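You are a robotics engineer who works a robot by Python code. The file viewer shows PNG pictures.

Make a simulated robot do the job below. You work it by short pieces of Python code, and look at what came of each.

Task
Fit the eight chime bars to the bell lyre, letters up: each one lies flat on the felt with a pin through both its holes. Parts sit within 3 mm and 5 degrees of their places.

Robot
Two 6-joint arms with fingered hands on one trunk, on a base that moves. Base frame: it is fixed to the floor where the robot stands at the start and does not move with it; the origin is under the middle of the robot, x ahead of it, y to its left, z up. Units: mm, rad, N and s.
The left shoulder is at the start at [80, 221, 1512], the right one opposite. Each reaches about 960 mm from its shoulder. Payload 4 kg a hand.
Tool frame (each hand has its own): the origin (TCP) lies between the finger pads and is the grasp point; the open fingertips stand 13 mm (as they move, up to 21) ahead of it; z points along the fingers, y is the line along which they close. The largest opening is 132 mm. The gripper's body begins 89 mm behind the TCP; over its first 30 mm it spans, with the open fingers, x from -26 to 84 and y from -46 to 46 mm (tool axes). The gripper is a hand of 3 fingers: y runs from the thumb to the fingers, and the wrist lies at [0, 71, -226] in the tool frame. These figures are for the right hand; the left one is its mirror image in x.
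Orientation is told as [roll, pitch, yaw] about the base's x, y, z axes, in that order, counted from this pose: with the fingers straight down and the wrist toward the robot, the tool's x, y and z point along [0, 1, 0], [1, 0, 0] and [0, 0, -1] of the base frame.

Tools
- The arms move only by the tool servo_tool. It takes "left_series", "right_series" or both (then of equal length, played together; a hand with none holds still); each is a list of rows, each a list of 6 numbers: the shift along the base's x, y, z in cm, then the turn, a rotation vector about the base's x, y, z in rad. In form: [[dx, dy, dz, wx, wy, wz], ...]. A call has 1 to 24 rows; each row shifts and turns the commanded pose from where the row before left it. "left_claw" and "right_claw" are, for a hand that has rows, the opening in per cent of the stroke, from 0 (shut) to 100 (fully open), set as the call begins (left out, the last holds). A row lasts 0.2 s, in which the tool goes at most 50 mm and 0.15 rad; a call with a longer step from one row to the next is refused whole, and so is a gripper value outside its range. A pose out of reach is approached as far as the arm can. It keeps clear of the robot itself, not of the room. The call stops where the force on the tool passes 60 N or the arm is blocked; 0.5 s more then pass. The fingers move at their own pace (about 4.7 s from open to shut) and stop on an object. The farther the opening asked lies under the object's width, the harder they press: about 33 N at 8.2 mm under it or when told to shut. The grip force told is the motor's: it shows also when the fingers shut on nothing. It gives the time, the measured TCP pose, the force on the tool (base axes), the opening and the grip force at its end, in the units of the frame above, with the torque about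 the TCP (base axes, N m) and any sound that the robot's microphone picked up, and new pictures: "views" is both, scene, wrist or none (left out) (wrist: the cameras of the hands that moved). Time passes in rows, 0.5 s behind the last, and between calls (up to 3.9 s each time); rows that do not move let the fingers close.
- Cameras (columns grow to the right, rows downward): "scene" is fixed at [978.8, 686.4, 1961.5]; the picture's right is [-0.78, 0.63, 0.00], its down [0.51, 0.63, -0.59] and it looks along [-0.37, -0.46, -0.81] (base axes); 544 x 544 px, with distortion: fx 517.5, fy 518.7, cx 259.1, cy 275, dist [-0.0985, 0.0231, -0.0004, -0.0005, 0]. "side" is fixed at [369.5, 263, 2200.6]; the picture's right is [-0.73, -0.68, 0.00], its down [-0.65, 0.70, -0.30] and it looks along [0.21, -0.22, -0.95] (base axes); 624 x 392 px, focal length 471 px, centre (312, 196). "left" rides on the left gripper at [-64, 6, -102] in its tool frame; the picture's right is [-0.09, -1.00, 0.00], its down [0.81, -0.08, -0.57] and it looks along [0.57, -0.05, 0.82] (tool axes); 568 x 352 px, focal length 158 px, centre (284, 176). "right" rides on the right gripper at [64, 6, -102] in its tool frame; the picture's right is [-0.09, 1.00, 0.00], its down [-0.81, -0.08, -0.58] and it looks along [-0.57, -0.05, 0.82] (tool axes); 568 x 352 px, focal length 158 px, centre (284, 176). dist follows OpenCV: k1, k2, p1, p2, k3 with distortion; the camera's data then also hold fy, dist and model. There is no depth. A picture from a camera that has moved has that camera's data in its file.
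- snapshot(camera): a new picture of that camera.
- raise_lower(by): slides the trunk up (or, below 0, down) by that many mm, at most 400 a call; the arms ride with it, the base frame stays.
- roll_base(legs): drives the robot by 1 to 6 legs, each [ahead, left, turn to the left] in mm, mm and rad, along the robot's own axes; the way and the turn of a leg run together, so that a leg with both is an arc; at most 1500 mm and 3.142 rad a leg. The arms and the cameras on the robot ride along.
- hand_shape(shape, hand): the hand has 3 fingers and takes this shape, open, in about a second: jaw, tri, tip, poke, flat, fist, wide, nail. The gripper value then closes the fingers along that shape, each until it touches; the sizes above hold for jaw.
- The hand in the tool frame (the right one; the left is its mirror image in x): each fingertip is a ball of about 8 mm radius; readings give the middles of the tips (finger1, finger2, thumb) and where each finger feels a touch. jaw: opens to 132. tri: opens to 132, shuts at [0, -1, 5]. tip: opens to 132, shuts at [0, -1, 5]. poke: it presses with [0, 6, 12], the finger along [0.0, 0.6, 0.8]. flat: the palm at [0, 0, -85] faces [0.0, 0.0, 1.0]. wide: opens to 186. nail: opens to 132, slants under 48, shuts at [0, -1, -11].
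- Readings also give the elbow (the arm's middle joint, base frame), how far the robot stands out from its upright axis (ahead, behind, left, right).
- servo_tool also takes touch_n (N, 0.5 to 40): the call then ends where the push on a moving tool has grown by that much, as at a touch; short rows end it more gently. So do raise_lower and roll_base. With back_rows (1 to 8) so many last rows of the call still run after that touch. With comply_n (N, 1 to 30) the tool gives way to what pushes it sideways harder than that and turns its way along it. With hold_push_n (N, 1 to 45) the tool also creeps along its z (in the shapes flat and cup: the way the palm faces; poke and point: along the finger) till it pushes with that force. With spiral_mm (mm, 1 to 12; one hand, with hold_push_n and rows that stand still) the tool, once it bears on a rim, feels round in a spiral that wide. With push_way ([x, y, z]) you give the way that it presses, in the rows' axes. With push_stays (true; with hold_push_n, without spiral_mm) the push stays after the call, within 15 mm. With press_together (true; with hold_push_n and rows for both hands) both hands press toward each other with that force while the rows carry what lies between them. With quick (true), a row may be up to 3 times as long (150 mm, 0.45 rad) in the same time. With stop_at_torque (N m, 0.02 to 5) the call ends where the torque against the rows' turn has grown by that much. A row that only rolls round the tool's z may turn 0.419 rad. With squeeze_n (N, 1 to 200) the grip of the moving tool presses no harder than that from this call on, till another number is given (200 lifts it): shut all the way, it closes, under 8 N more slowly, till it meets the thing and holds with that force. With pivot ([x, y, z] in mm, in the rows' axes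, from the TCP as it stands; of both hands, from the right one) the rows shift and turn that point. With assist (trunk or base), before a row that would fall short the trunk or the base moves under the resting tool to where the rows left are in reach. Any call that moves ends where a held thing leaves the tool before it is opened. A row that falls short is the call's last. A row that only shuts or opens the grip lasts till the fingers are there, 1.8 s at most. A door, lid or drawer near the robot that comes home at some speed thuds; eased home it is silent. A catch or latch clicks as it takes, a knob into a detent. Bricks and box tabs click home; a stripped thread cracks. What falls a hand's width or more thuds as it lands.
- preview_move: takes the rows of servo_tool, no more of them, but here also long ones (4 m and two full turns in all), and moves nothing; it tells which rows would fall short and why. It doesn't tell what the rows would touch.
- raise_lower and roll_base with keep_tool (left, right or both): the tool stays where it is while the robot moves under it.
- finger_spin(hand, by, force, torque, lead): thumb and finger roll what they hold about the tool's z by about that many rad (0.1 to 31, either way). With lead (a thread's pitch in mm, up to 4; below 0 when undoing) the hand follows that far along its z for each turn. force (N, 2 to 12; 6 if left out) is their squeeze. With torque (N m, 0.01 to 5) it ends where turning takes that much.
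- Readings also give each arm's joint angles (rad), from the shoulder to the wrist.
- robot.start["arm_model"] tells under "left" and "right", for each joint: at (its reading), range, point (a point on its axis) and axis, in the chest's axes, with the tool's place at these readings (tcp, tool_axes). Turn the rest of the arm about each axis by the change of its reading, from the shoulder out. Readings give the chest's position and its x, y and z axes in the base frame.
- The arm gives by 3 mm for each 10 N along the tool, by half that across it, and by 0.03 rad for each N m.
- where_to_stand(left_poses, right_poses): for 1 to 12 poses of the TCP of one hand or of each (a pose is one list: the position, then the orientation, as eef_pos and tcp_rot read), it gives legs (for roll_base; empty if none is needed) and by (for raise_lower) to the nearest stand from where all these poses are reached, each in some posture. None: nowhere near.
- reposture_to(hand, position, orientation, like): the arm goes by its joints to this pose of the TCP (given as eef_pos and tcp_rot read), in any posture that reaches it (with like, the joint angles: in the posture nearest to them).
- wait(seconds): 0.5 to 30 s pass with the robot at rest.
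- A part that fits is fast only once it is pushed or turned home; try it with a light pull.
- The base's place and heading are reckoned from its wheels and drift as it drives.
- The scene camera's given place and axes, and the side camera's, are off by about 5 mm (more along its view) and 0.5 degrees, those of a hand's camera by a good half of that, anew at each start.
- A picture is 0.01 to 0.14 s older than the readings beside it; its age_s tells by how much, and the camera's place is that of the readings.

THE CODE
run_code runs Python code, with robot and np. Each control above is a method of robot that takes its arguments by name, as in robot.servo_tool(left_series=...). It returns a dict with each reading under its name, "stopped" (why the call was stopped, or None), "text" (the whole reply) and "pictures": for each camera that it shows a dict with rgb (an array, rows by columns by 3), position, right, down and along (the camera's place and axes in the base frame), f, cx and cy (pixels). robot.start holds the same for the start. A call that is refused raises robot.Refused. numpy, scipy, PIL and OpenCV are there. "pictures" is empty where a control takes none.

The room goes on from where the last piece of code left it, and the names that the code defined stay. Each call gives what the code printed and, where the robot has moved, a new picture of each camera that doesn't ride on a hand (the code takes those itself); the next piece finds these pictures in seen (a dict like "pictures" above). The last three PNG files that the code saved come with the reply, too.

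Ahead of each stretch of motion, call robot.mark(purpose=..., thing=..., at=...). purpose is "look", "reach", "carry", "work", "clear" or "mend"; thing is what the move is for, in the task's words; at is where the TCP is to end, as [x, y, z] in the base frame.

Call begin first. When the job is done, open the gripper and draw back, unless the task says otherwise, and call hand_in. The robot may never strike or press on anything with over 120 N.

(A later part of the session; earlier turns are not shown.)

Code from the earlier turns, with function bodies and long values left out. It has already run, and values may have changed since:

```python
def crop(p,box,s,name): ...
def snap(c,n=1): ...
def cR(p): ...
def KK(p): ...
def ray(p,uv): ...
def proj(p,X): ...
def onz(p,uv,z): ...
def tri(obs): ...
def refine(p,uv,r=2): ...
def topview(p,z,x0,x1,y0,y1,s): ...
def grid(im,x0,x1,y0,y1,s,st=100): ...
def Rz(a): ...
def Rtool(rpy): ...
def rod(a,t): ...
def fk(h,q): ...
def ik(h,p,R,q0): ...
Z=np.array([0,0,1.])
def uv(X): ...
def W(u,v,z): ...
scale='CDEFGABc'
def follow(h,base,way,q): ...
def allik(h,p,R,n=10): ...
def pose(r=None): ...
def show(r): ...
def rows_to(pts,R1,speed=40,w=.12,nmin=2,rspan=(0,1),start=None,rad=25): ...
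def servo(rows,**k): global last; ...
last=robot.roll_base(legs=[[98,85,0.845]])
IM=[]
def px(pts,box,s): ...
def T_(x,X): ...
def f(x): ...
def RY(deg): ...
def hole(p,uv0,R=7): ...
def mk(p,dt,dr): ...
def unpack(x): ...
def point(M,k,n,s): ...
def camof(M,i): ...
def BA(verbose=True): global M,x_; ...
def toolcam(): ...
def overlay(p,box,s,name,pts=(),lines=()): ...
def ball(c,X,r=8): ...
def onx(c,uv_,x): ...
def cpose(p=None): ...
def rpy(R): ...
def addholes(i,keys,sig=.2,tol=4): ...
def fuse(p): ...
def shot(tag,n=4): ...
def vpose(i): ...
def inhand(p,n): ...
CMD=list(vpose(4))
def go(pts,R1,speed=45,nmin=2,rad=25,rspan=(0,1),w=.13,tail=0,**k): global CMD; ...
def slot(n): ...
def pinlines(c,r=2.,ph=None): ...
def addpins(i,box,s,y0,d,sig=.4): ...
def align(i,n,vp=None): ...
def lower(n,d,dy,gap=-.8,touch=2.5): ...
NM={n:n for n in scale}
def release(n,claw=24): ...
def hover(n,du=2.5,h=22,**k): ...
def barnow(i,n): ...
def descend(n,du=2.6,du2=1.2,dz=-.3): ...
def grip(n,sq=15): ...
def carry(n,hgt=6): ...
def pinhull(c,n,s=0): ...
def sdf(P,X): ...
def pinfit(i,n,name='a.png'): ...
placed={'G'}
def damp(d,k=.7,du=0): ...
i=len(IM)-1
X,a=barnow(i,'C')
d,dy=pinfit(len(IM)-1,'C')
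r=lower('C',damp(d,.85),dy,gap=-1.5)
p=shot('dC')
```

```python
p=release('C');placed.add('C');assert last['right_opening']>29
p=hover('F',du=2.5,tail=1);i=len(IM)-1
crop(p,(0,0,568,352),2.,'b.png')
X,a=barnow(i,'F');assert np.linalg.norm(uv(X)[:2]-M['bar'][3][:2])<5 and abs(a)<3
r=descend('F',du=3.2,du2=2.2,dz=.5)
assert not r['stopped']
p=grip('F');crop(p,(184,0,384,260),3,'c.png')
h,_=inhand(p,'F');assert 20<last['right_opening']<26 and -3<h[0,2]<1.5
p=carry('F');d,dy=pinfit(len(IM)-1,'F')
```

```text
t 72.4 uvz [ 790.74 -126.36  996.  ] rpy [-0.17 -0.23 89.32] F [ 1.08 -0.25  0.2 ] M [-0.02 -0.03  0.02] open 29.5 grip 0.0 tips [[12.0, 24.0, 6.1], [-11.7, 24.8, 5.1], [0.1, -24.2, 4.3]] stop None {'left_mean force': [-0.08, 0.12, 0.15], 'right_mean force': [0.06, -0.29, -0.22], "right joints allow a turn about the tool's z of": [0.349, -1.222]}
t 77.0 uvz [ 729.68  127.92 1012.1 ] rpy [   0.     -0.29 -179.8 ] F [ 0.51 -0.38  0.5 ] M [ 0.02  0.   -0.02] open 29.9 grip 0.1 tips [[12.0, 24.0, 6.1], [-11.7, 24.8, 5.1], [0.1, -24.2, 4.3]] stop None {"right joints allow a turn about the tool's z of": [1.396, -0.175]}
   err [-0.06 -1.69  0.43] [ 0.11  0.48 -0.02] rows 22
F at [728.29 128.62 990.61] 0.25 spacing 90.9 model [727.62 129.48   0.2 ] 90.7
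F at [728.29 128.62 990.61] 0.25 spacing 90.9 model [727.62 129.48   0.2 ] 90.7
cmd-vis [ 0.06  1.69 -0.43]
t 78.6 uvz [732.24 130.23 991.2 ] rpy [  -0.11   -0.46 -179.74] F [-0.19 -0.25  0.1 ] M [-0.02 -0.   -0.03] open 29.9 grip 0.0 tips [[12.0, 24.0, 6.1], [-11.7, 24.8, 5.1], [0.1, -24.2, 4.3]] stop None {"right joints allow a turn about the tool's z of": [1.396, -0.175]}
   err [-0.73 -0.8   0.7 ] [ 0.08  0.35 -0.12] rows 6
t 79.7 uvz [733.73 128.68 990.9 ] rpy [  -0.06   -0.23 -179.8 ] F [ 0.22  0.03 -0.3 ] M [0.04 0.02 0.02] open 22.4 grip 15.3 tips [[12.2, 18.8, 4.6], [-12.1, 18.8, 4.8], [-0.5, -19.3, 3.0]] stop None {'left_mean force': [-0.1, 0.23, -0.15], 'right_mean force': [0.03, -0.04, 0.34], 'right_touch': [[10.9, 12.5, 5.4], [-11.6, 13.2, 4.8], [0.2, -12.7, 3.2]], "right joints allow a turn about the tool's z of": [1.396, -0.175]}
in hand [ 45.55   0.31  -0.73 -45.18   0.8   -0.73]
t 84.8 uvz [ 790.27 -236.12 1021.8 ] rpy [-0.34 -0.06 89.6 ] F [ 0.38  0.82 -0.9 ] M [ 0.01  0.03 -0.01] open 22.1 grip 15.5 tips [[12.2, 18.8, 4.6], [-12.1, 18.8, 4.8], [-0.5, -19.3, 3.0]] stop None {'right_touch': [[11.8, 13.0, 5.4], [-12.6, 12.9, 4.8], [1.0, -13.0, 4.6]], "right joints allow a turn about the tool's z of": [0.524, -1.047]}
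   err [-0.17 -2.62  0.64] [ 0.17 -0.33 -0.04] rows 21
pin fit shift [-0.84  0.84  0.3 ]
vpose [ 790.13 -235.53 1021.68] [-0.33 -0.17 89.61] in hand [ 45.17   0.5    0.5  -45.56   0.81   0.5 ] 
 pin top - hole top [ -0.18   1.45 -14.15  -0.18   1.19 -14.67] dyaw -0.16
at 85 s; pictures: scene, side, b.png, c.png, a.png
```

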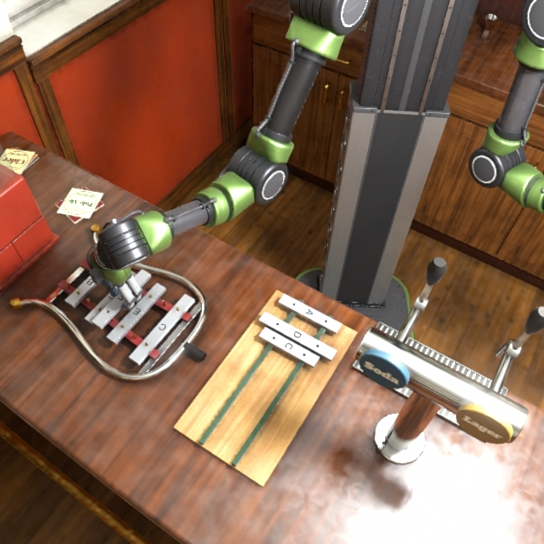

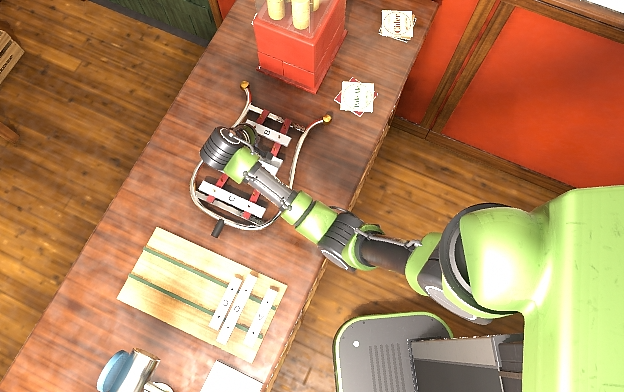

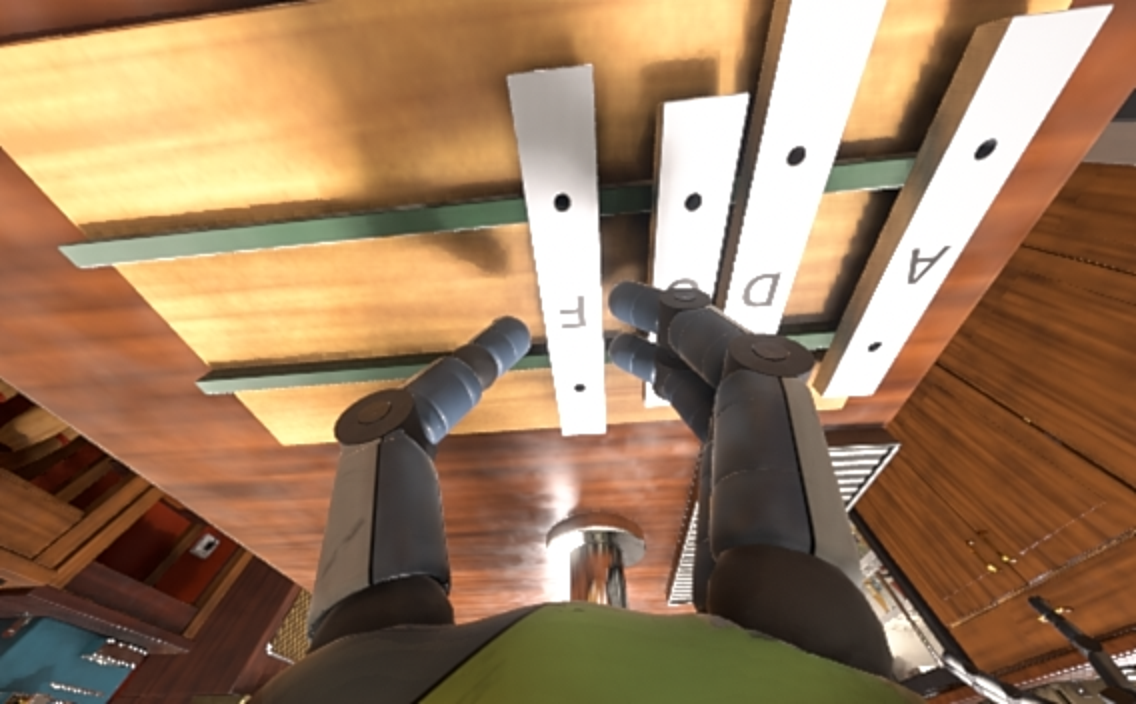

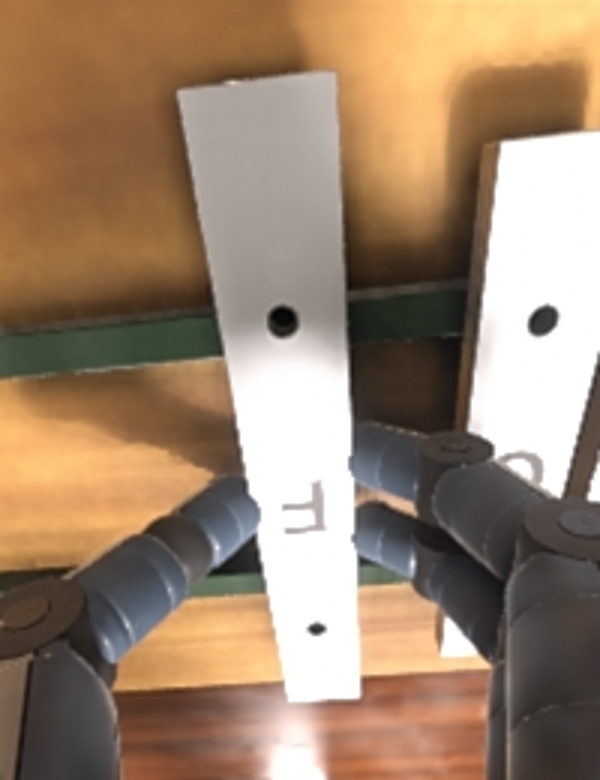

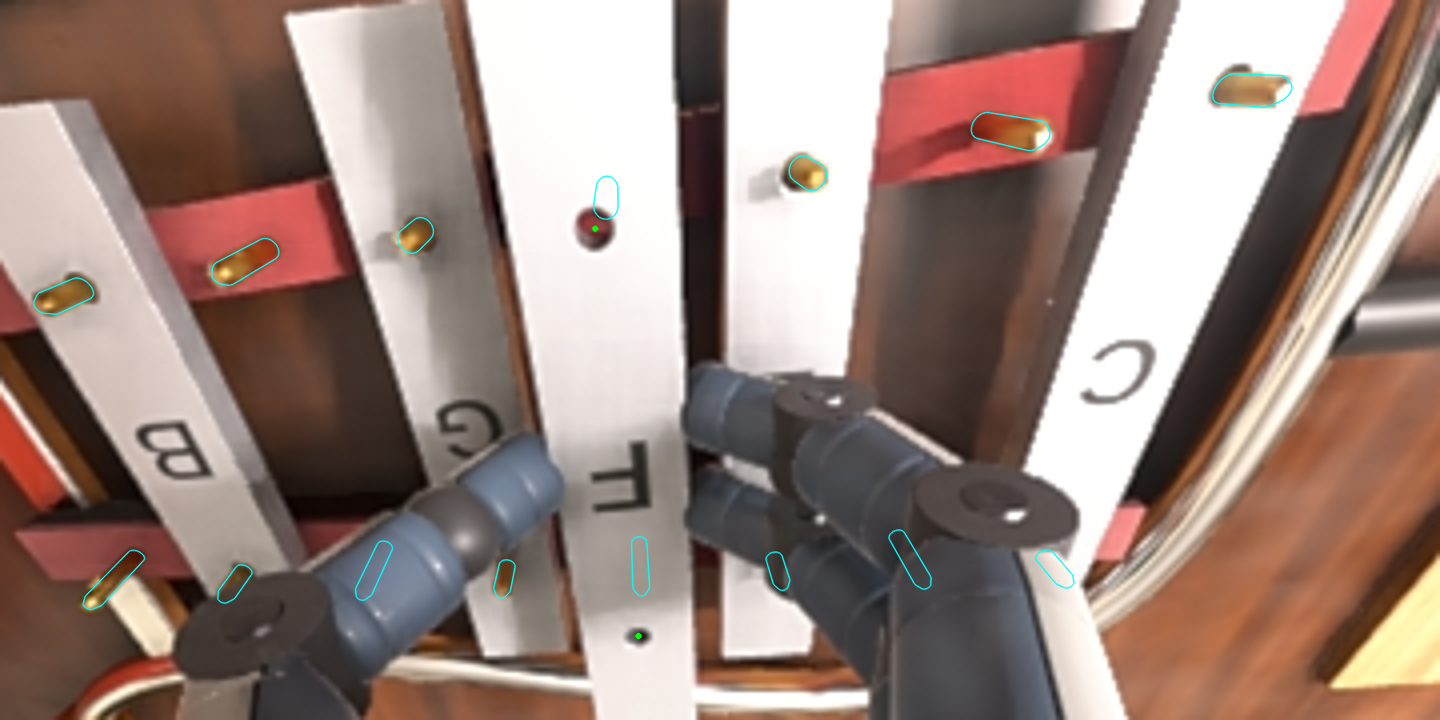

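```python
r=lower('F',damp(d,.9),dy,gap=10.5)
p=shot('dF');crop(p,(184,40,384,250),5,'a.png')
```

```text
t 86.3 uvz [ 790.17 -233.87 1007.4 ] rpy [-0.34 -0.06 89.6 ] F [-0.25  0.51 -0.3 ] M [ 0.03 -0.02  0.02] open 22.1 grip 14.9 tips [[12.2, 18.8, 4.6], [-12.1, 18.8, 4.8], [-0.5, -19.3, 3.0]] stop None {'right_touch': [[11.3, 12.8, 5.4], [-12.2, 13.0, 5.1], [-0.1, -13.4, 4.1]], "right joints allow a turn about the tool's z of": [0.698, -1.047]}
   err [ 0.02 -1.04  0.99] [ 0.14 -0.21  0.13] rows 6
at 86 s; pictures: scene, side, a.png
```

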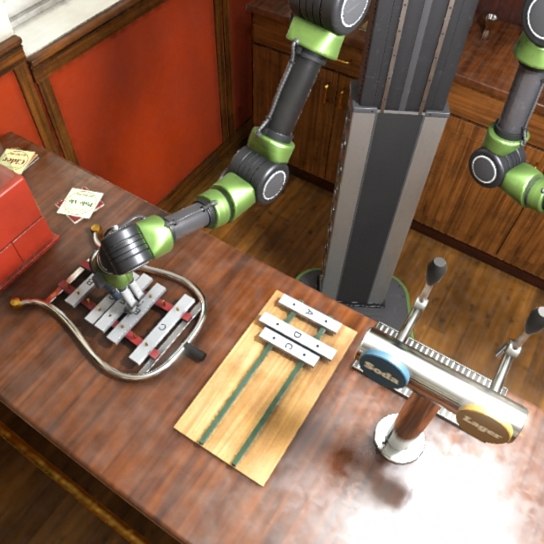

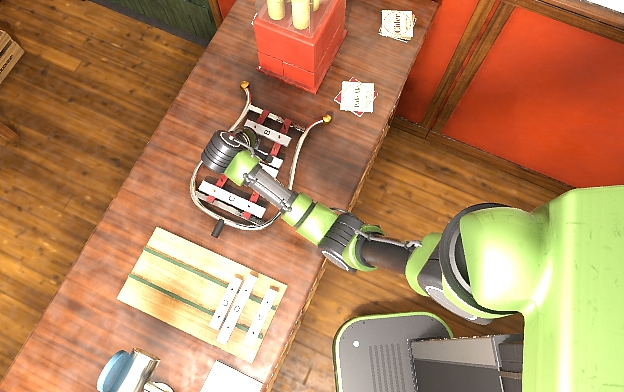

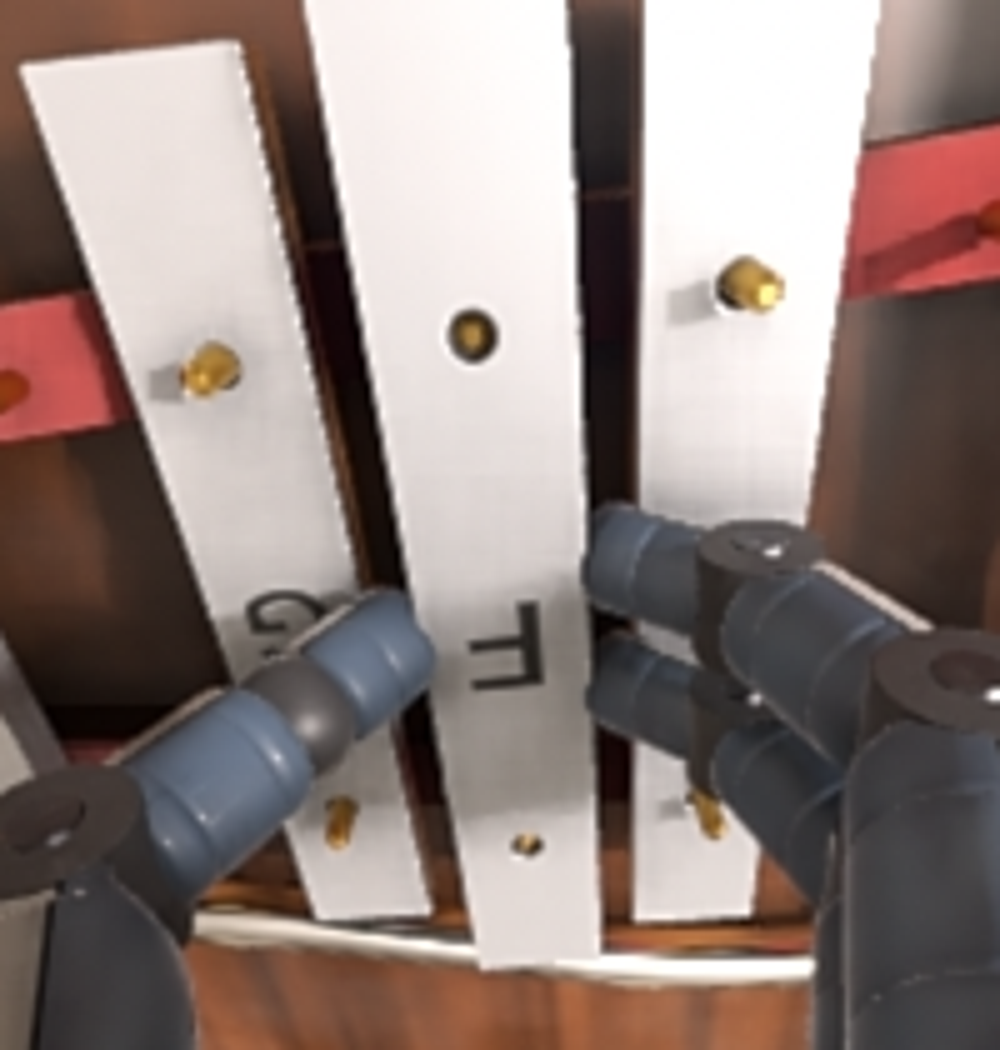

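```python
p=release('F');placed.add('F');assert last['right_opening']>28.5
def outline(c,n,z=9):
    s=slot(n);a=np.radians(M['ly'][3]);e=W(np.cos(a),np.sin(a),0);f=W(-np.sin(a),np.cos(a),0);L=M['sp'][scale.index(n)]/.552/2
    return proj(c,[s+z*Z+i*L*e+j*13*f for i,j in((1,1),(1,-1),(-1,-1),(-1,1))])
c=camof(M,len(IM)-1)
overlay(p,(130,0,450,250),4,'a.png',lines=[outline(c,n) for n in 'EFG']);
```

```text
t 87.7 uvz [ 789.76 -233.53 1007.3 ] rpy [-0.34 -0.06 89.6 ] F [0.54 0.66 1.8 ] M [ 0.01  0.02 -0.01] open 31.7 grip 0.0 tips [[11.8, 23.4, 5.9], [-11.7, 23.1, 5.1], [-0.3, -22.0, 2.7]] stop None {'left_mean force': [-0.06, 0.09, -0.04], 'right_mean force': [-0.15, 0.44, 0.62], 'right_touch': [[16.6, 22.6, 13.0], [-7.0, 22.8, 14.1], [5.5, -23.8, 13.0]], "right joints allow a turn about the tool's z of": [0.698, -1.047]}
at 88 s; pictures: scene, side, a.png
```

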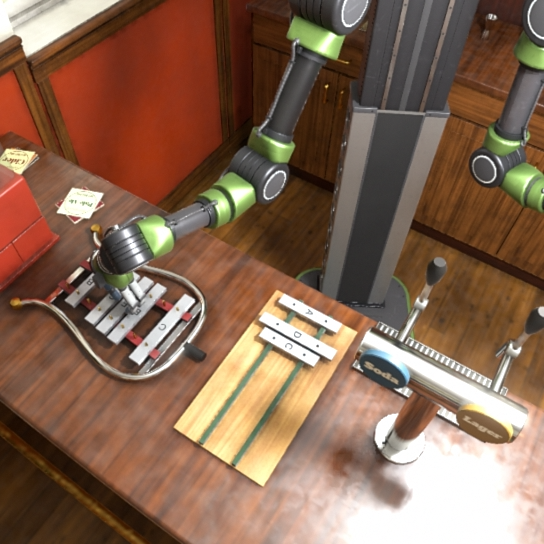

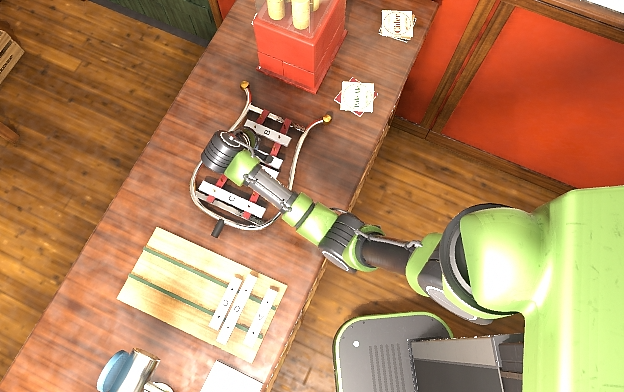

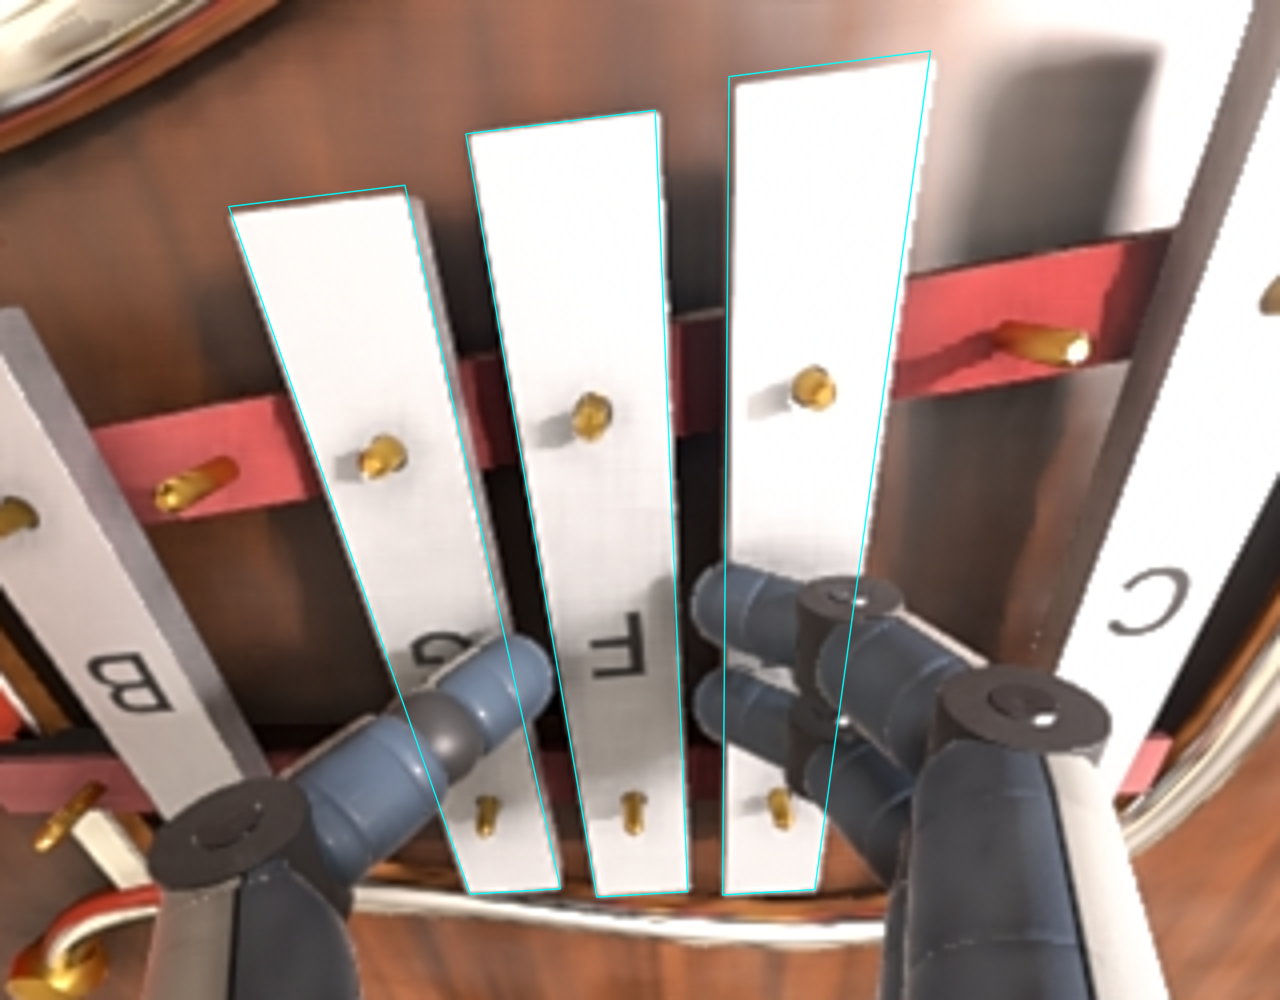

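```python
p=hover('c',du=8,tail=1);i=len(IM)-1
crop(p,(0,0,568,352),2.,'b.png')
Xc,a=barnow(i,'c');c,R=vpose(i);print(uv(c),uv(CMD[0]))
cc=camof(M,i);print('D hole',uv(onz(cc,hole(p,proj(cc,point(M,'h','D',0))[0],9)[0],M['zb'])))
```

```text
t 93.1 uvz [ 685.35  124.85 1013.  ] rpy [  -0.17    0.17 -179.69] F [ 0.6  -0.09 -0.3 ] M [ 0.01 -0.   -0.01] open 32.3 grip 0.1 tips [[11.8, 23.8, 5.4], [-11.9, 24.7, 5.7], [-0.3, -24.9, 3.3]] stop None {"right joints allow a turn about the tool's z of": [1.222, -0.175]}
   err [-1.52 -0.84  0.26] [ 0.2  -0.05 -0.1 ] rows 22
c at [679.79 124.76 990.61] 0.26 spacing 74.1 model [679.53 125.23   0.28] 74.3
[ 686.01  124.39 1012.87] [ 687.53  125.23 1012.61]
D hole [[647.29  76.21 990.61]]
at 93 s; pictures: scene, side, b.png
```

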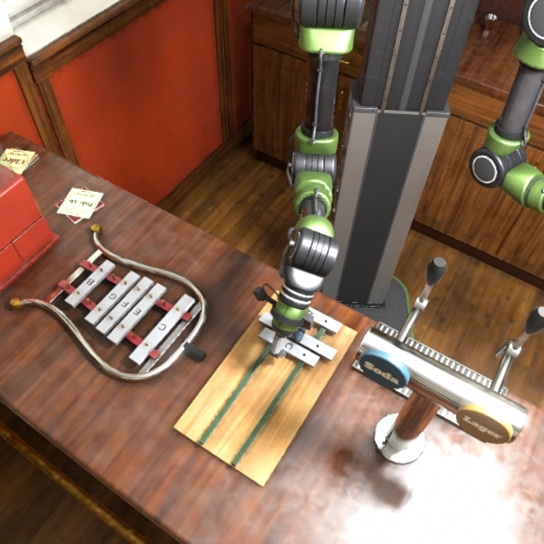

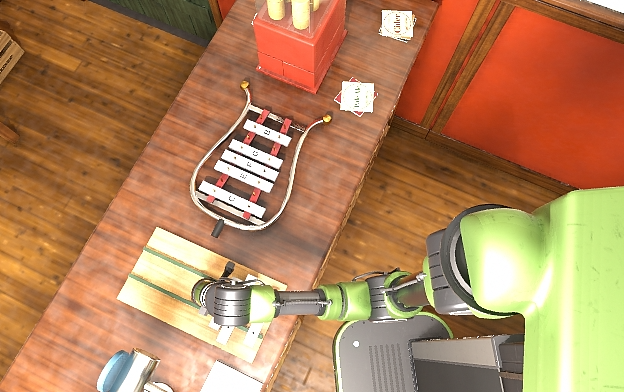

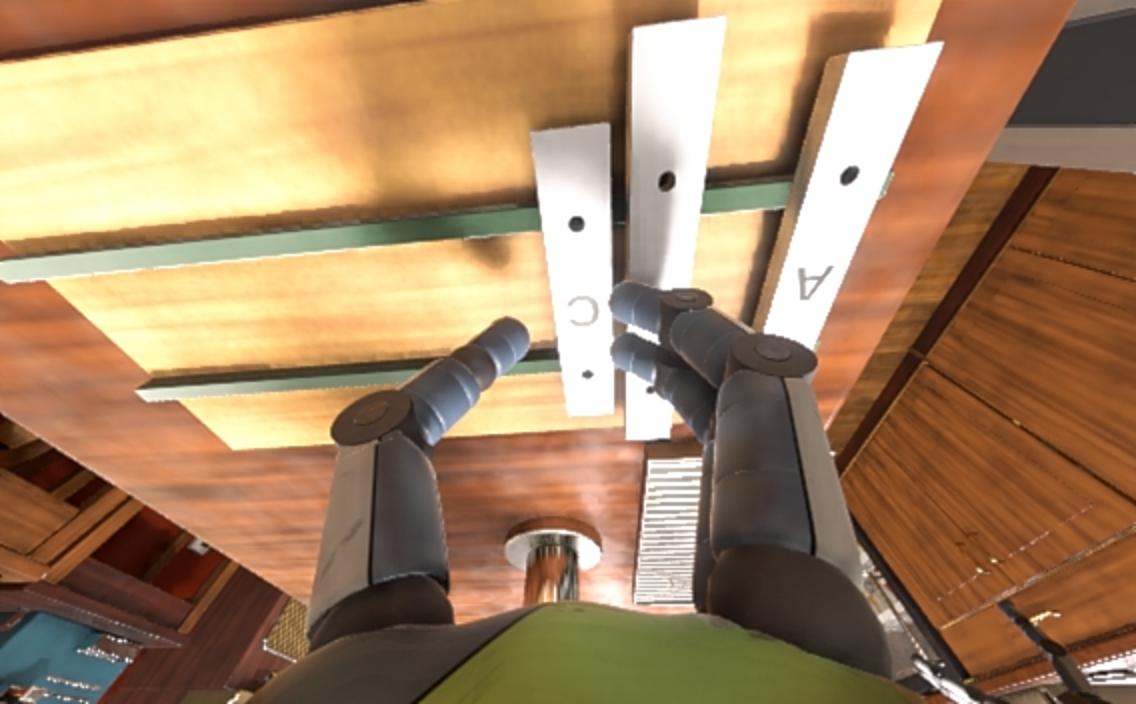

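```python
off=CMD[0]-c
tg=Xc+off+W(7.6+18,0,9.3)
robot.mark(purpose='work',thing='chime bar high C',at=tg.tolist())
r=go([Xc+off+W(7.6,0,10.2),tg],RY(180+a),speed=4,rad=1,touch_n=8)
p=shot('sc');crop(p,(134,0,434,260),4,'a.png')
```

```text
t 95.6 uvz [ 706.34  125.25 1001.8 ] rpy [  -0.29   -0.11 -179.8 ] F [-1.55 -0.54  5.6 ] M [-0.04  0.15 -0.05] open 32.9 grip 0.0 tips [[12.9, 25.0, 4.7], [-12.1, 22.9, 4.9], [-0.3, -24.9, 3.3]] stop None {'right_touch': [[12.2, 22.5, 12.3], None, None], "right joints allow a turn about the tool's z of": [1.396, -0.175]}
   err [-1.16 -0.59  2.55] [ 0.21  0.28 -0.11] rows 10
at 96 s; pictures: scene, side, a.png
```

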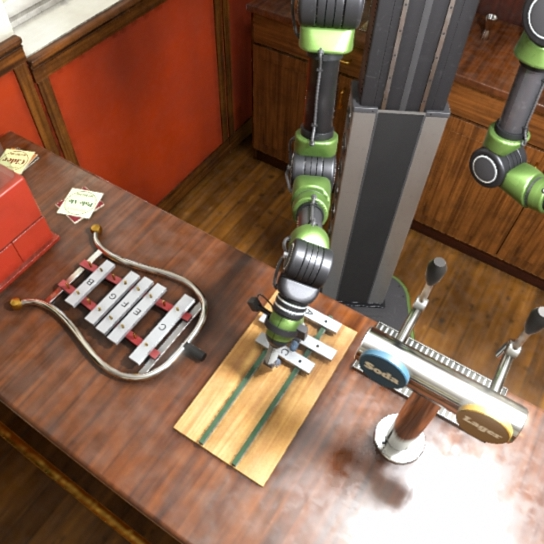

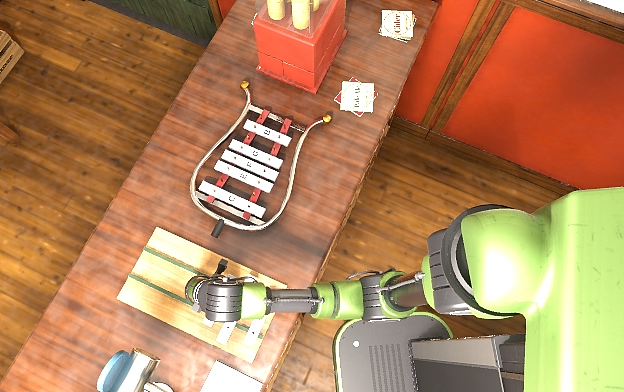

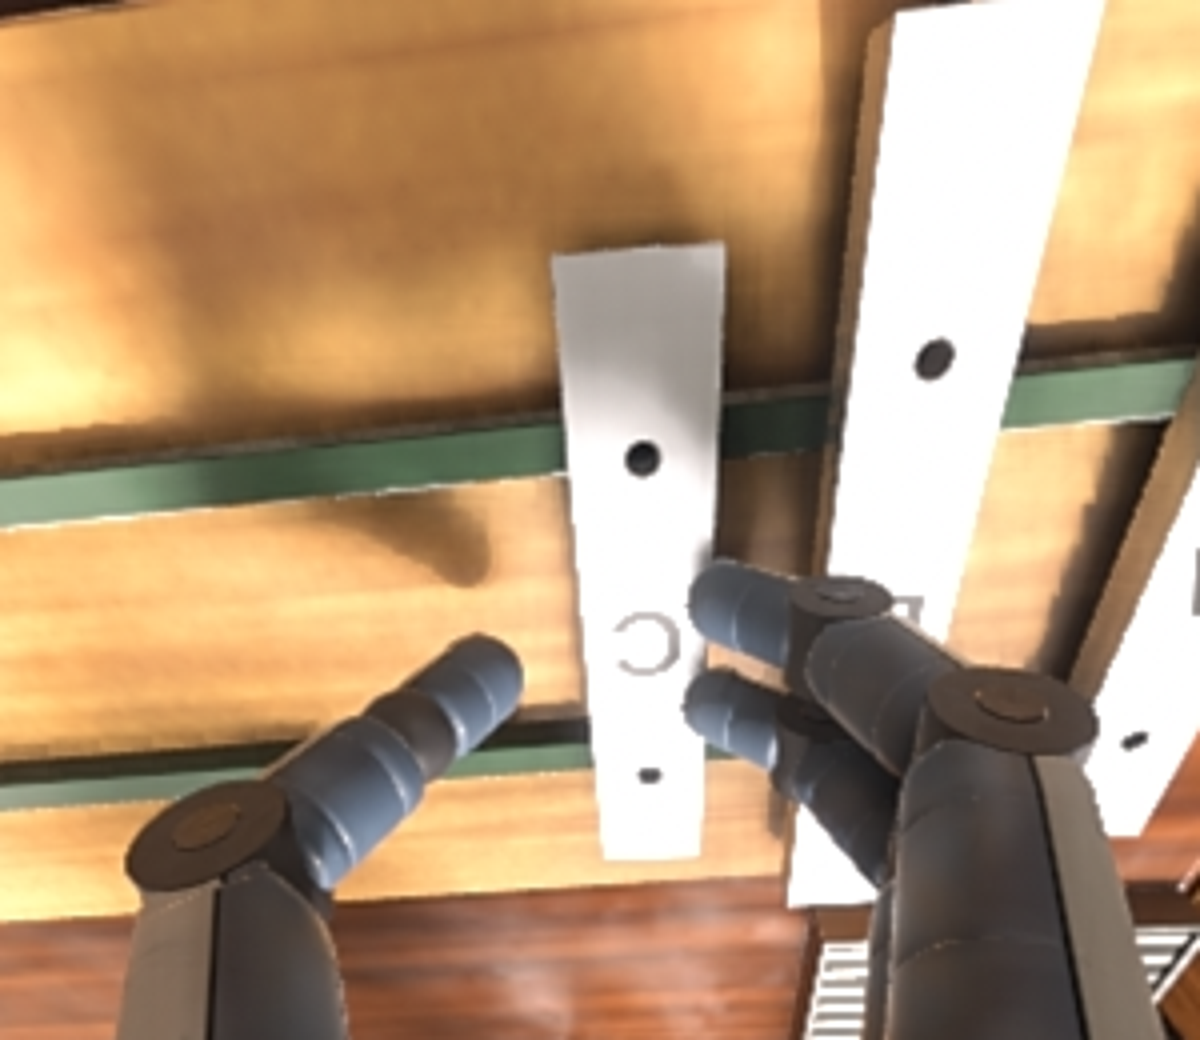

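```python
i=len(IM)-1;cc=camof(M,i)
hh_=[hole(p,a_,9)[0] for a_ in px([[642,458],[650,775]],(134,0),4)];X=onz(cc,hh_,M['zb']);print(uv(X))
d_=uv(X[1]-X[0]);a=np.degrees(np.arctan2(-d_[0],d_[1]));Xc=X.mean(0);print(uv(Xc),a,np.linalg.norm(d_))
print('D hole',uv(onz(cc,hole(p,px([[934,358]],(134,0),4)[0],9)[0],M['zb'])),'A hole',uv(onz(cc,hole(p,px([[1134,740]],(134,0),4)[0],9)[0],M['zb'])),uv(point(M,'h','A',1)))
c,R=vpose(i);print(uv(c),uv(CMD[0]),uv(off))
```

```text
[[695.24  87.98 990.61]
 [697.24 162.26 990.61]]
[696.24 125.12 990.61] -1.5456530186427684 74.3133885839066
D hole [[647.59  76.78 990.61]] A hole [[583.96 161.46 990.61]] [583.34 161.23 990.61]
[ 705.76  125.01 1002.21] [706.91 125.6  999.66] [ 1.52  0.84 -0.26]
at 96 s; pictures: none, as the robot has not moved
```

```python
off=W(1.1,.6,-.3)
tg=Xc+off+W(5.,0,.5)
robot.mark(purpose='reach',thing='chime bar high C',at=tg.tolist())
r=go([Xc+off+W(9,0,14),Xc+off+W(2.6,0,13),Xc+off+W(3,0,4),tg],RY(180+a),speed=4,rad=2.5,rspan=(.15,.6),touch_n=6)
if not r['stopped']: p=grip('c')
else: p=shot('x')
crop(p,(184,0,384,260),3,'a.png')
```

```text
t 97.4 uvz [701.29 124.61 990.9 ] rpy [ -0.11  -0.34 178.48] F [-0.13 -0.06 -0.2 ] M [0.   0.01 0.01] open 32.6 grip 0.0 tips [[10.9, 23.7, 5.1], [-11.7, 24.2, 5.0], [-0.3, -24.9, 3.3]] stop None {"right joints allow a turn about the tool's z of": [1.396, -0.175]}
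   err [-0.39 -1.09  0.4 ] [0.14 0.32 0.02] rows 7
t 98.6 uvz [701.6  124.61 990.4 ] rpy [ -0.11  -0.23 178.48] F [-0.35  1.17  0.1 ] M [ 0.   -0.02  0.01] open 24.1 grip 14.8 tips [[11.8, 19.1, 4.8], [-12.3, 19.2, 4.4], [0.1, -19.6, 3.1]] stop None {'left_mean force': [0.01, -0.14, 0.27], 'right_mean force': [-0.28, 0.01, 0.42], 'right_touch': [[11.2, 13.2, 4.4], [-11.5, 13.3, 5.3], [-0.2, -12.7, 3.8]], "right joints allow a turn about the tool's z of": [1.396, -0.175]}
in hand [ 37.65  -0.33  -0.66 -36.63   0.88  -0.66]
at 99 s; pictures: scene, side, a.png
```

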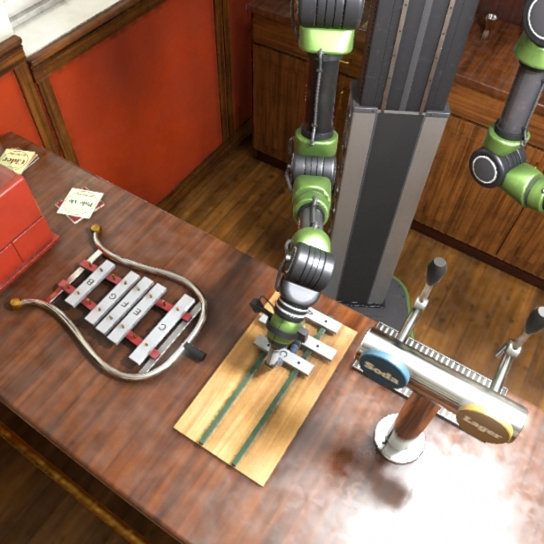

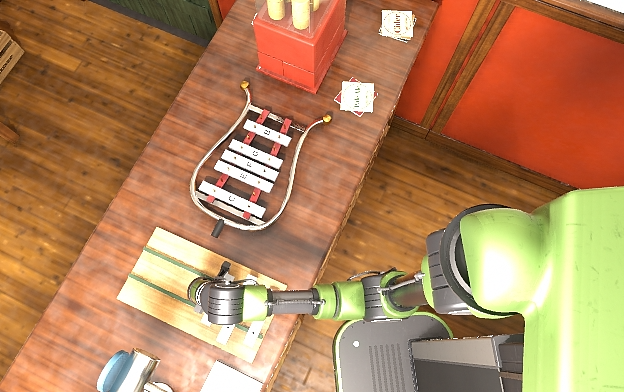

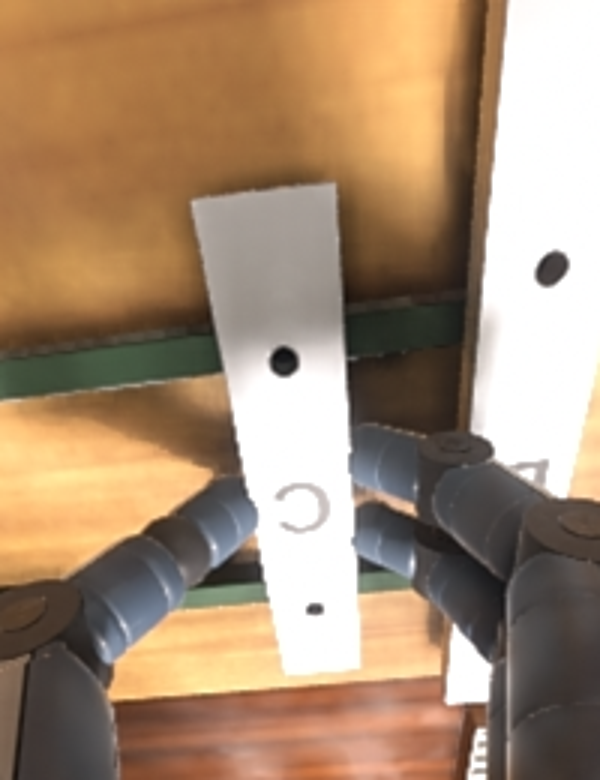

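```python
def carry(n,hgt=6):
    h,_=inhand(IM[-1],n);ya=np.degrees((h[1,1]-h[0,1])/(h[0,0]-h[1,0]));h=h.mean(0);h[1]*=.6;h[2]+=.9;c=CMD[0];R1=RY(90+M['ly'][3]-ya)
    tg=slot(n)+(M['ly'][5]+9+hgt)*Z-R1@h+W(.8,1.0,-.8)
    robot.mark(purpose='carry',thing='chime bar '+NM[n],at=(tg-(hgt+9)*Z).tolist())
    go([c+55*Z,tg+24*Z,tg],R1,rspan=(.17,.9),rad=30,tail=1)
    return shot('o'+n)
p=carry('c');d,dy=pinfit(len(IM)-1,'c')
```

```text
t 103.8 uvz [ 789.57 -376.68 1023.7 ] rpy [-0.29 -0.17 89.09] F [ 0.7   0.82 -1.3 ] M [0.02 0.02 0.01] open 23.7 grip 14.9 tips [[11.8, 19.1, 4.8], [-12.3, 19.2, 4.4], [0.1, -19.6, 3.1]] stop None {'right_touch': [[11.0, 12.4, 3.4], [-11.8, 13.9, 5.1], [0.2, -12.3, 2.6]], "right joints allow a turn about the tool's z of": [1.571, -0.873]}
   err [-0.05 -1.06  1.8 ] [ 0.23 -0.39  0.26] rows 21
pin fit shift [-0.9  -0.01  0.02]
vpose [ 789.61 -377.34 1023.03] [-0.38 -0.23 88.96] in hand [ 36.91  -0.44   1.17 -37.36   1.03   1.17] 
 pin top - hole top [ -0.6    0.24 -14.84  -0.6   -0.35 -15.34] dyaw -0.46
at 104 s; pictures: scene, side, a.png
```

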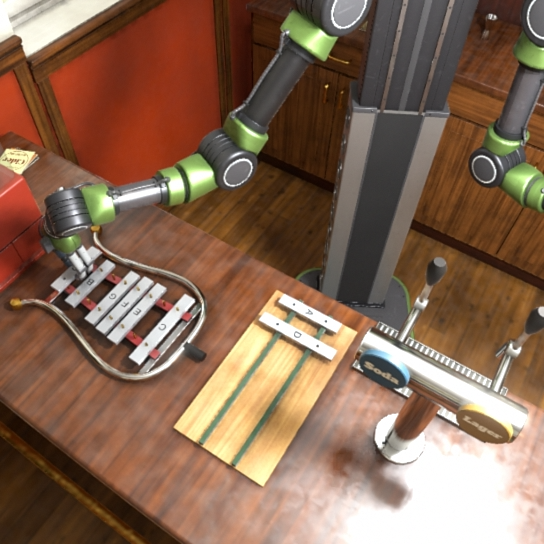

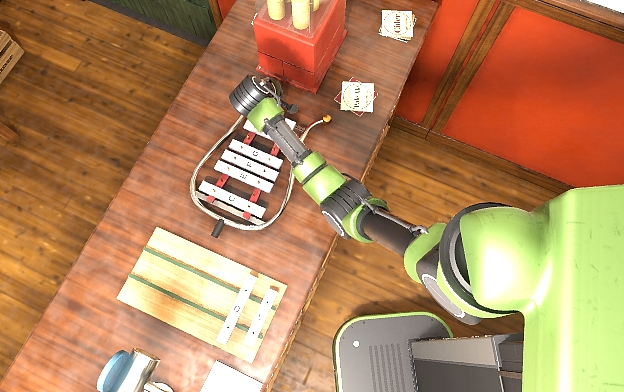

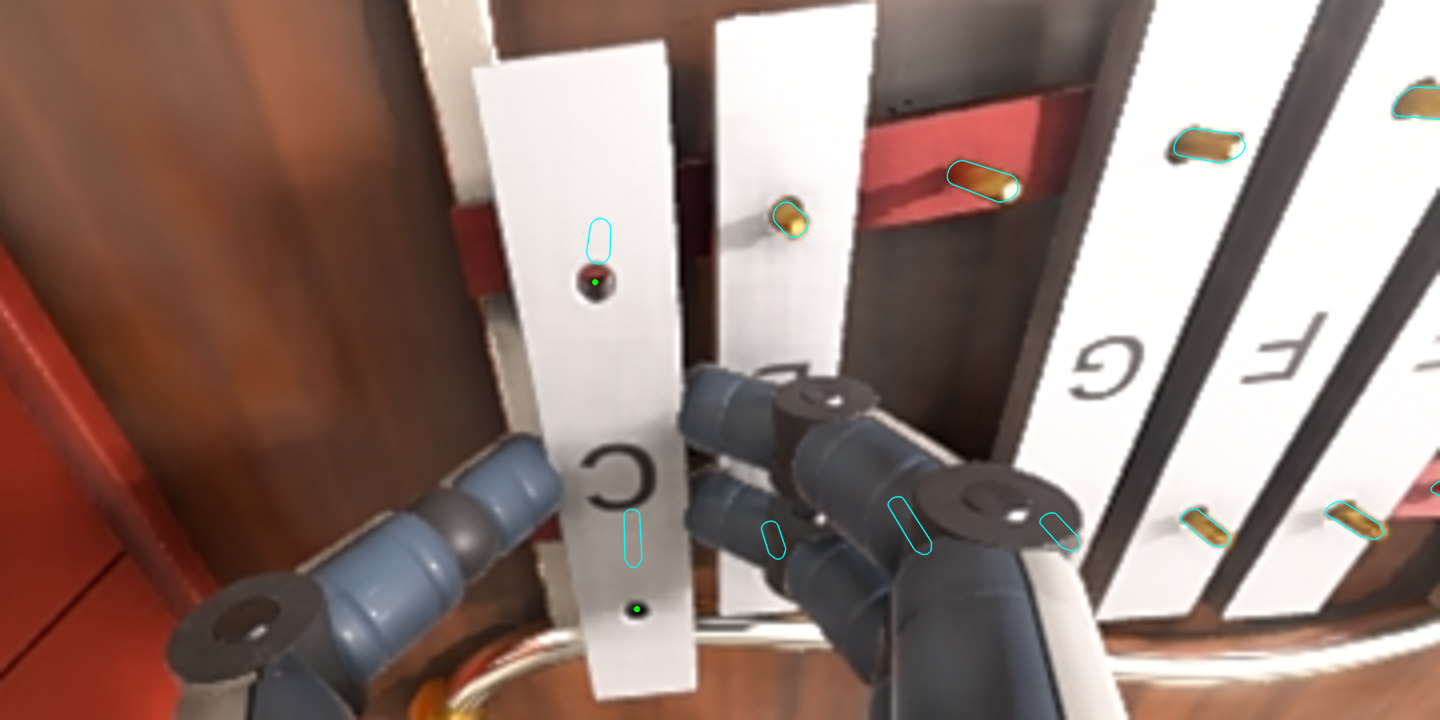

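```python
r=lower('c',damp(d,.7),dy,gap=11)
p=shot('dc');crop(p,(184,40,384,250),4,'a.png')
```

```text
t 105.4 uvz [ 789.35 -377.35 1007.2 ] rpy [-0.29 -0.11 88.51] F [-1.01 -0.19 -1.5 ] M [ 0.02 -0.01  0.01] open 23.7 grip 14.9 tips [[11.8, 19.1, 4.8], [-12.3, 19.2, 4.4], [0.1, -19.6, 3.1]] stop None {'right_touch': [[10.3, 12.2, 4.4], [-11.6, 13.4, 5.2], [-0.6, -12.9, 2.8]], "right joints allow a turn about the tool's z of": [1.396, -0.873]}
   err [ 0.31 -0.95  1.11] [ 0.33 -0.24  0.08] rows 6
at 105 s; pictures: scene, side, a.png
```

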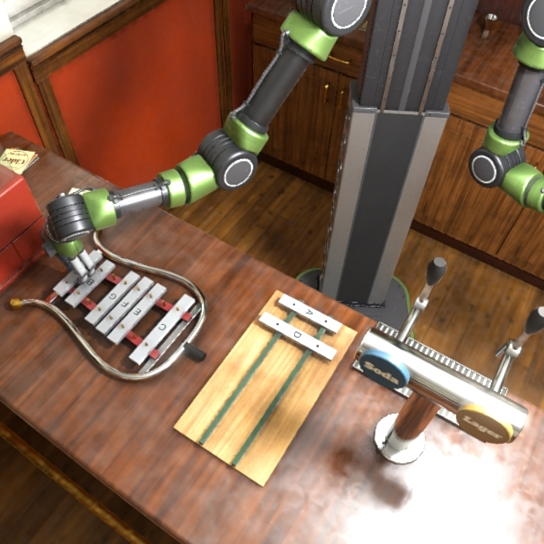

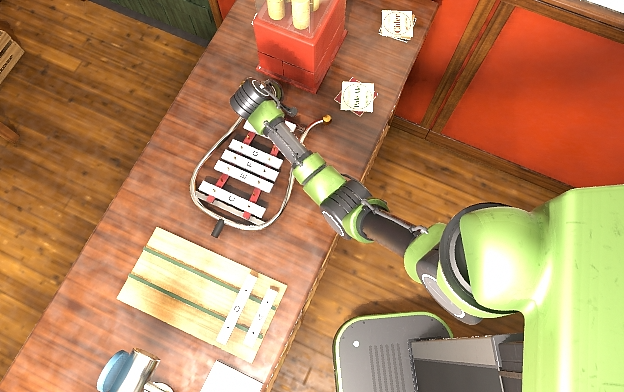

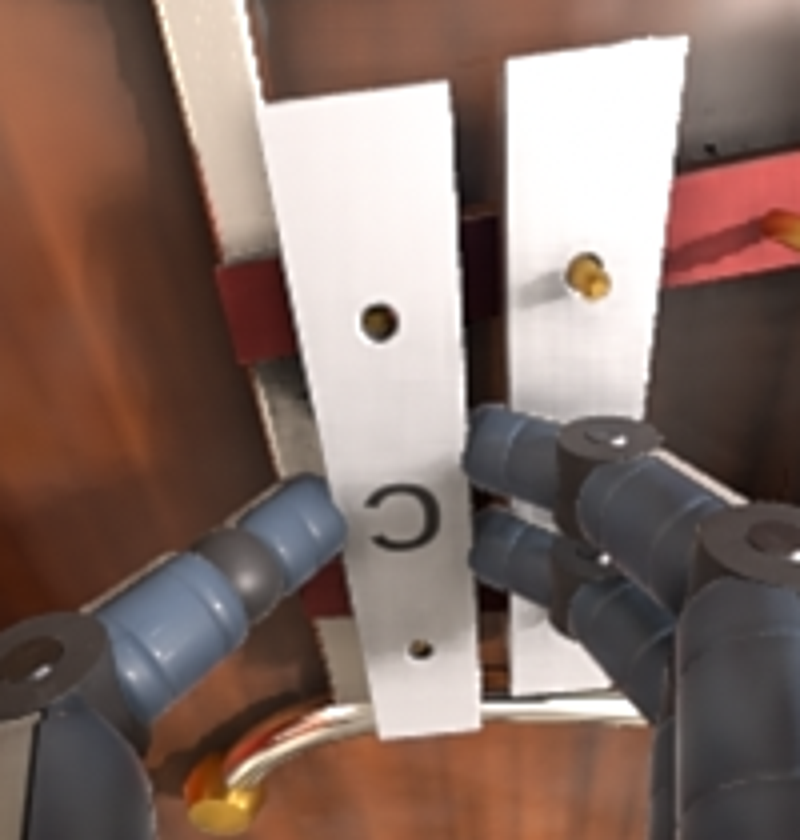

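```python
p=release('c');placed.add('c');assert last['right_opening']>28.5
c=camof(M,len(IM)-1)
overlay(p,(150,20,470,250),3.5,'a.png',lines=[outline(c,n) for n in 'cBG']);
```

```text
t 106.4 uvz [ 789.25 -377.63 1007.2 ] rpy [-0.29 -0.11 88.51] F [-0.22 -0.35  1.2 ] M [-0.03 -0.02  0.01] open 31.7 grip 0.1 tips [[12.1, 22.9, 5.4], [-11.6, 23.3, 5.3], [-0.2, -24.0, 3.9]] stop None {'left_mean force': [0.26, 0.08, 0.09], 'right_mean force': [-0.17, -0.04, -0.42], 'right_touch': [None, [-7.1, 23.1, 14.3], None], "right joints allow a turn about the tool's z of": [1.396, -0.873]}
at 106 s; pictures: scene, side, a.png
```

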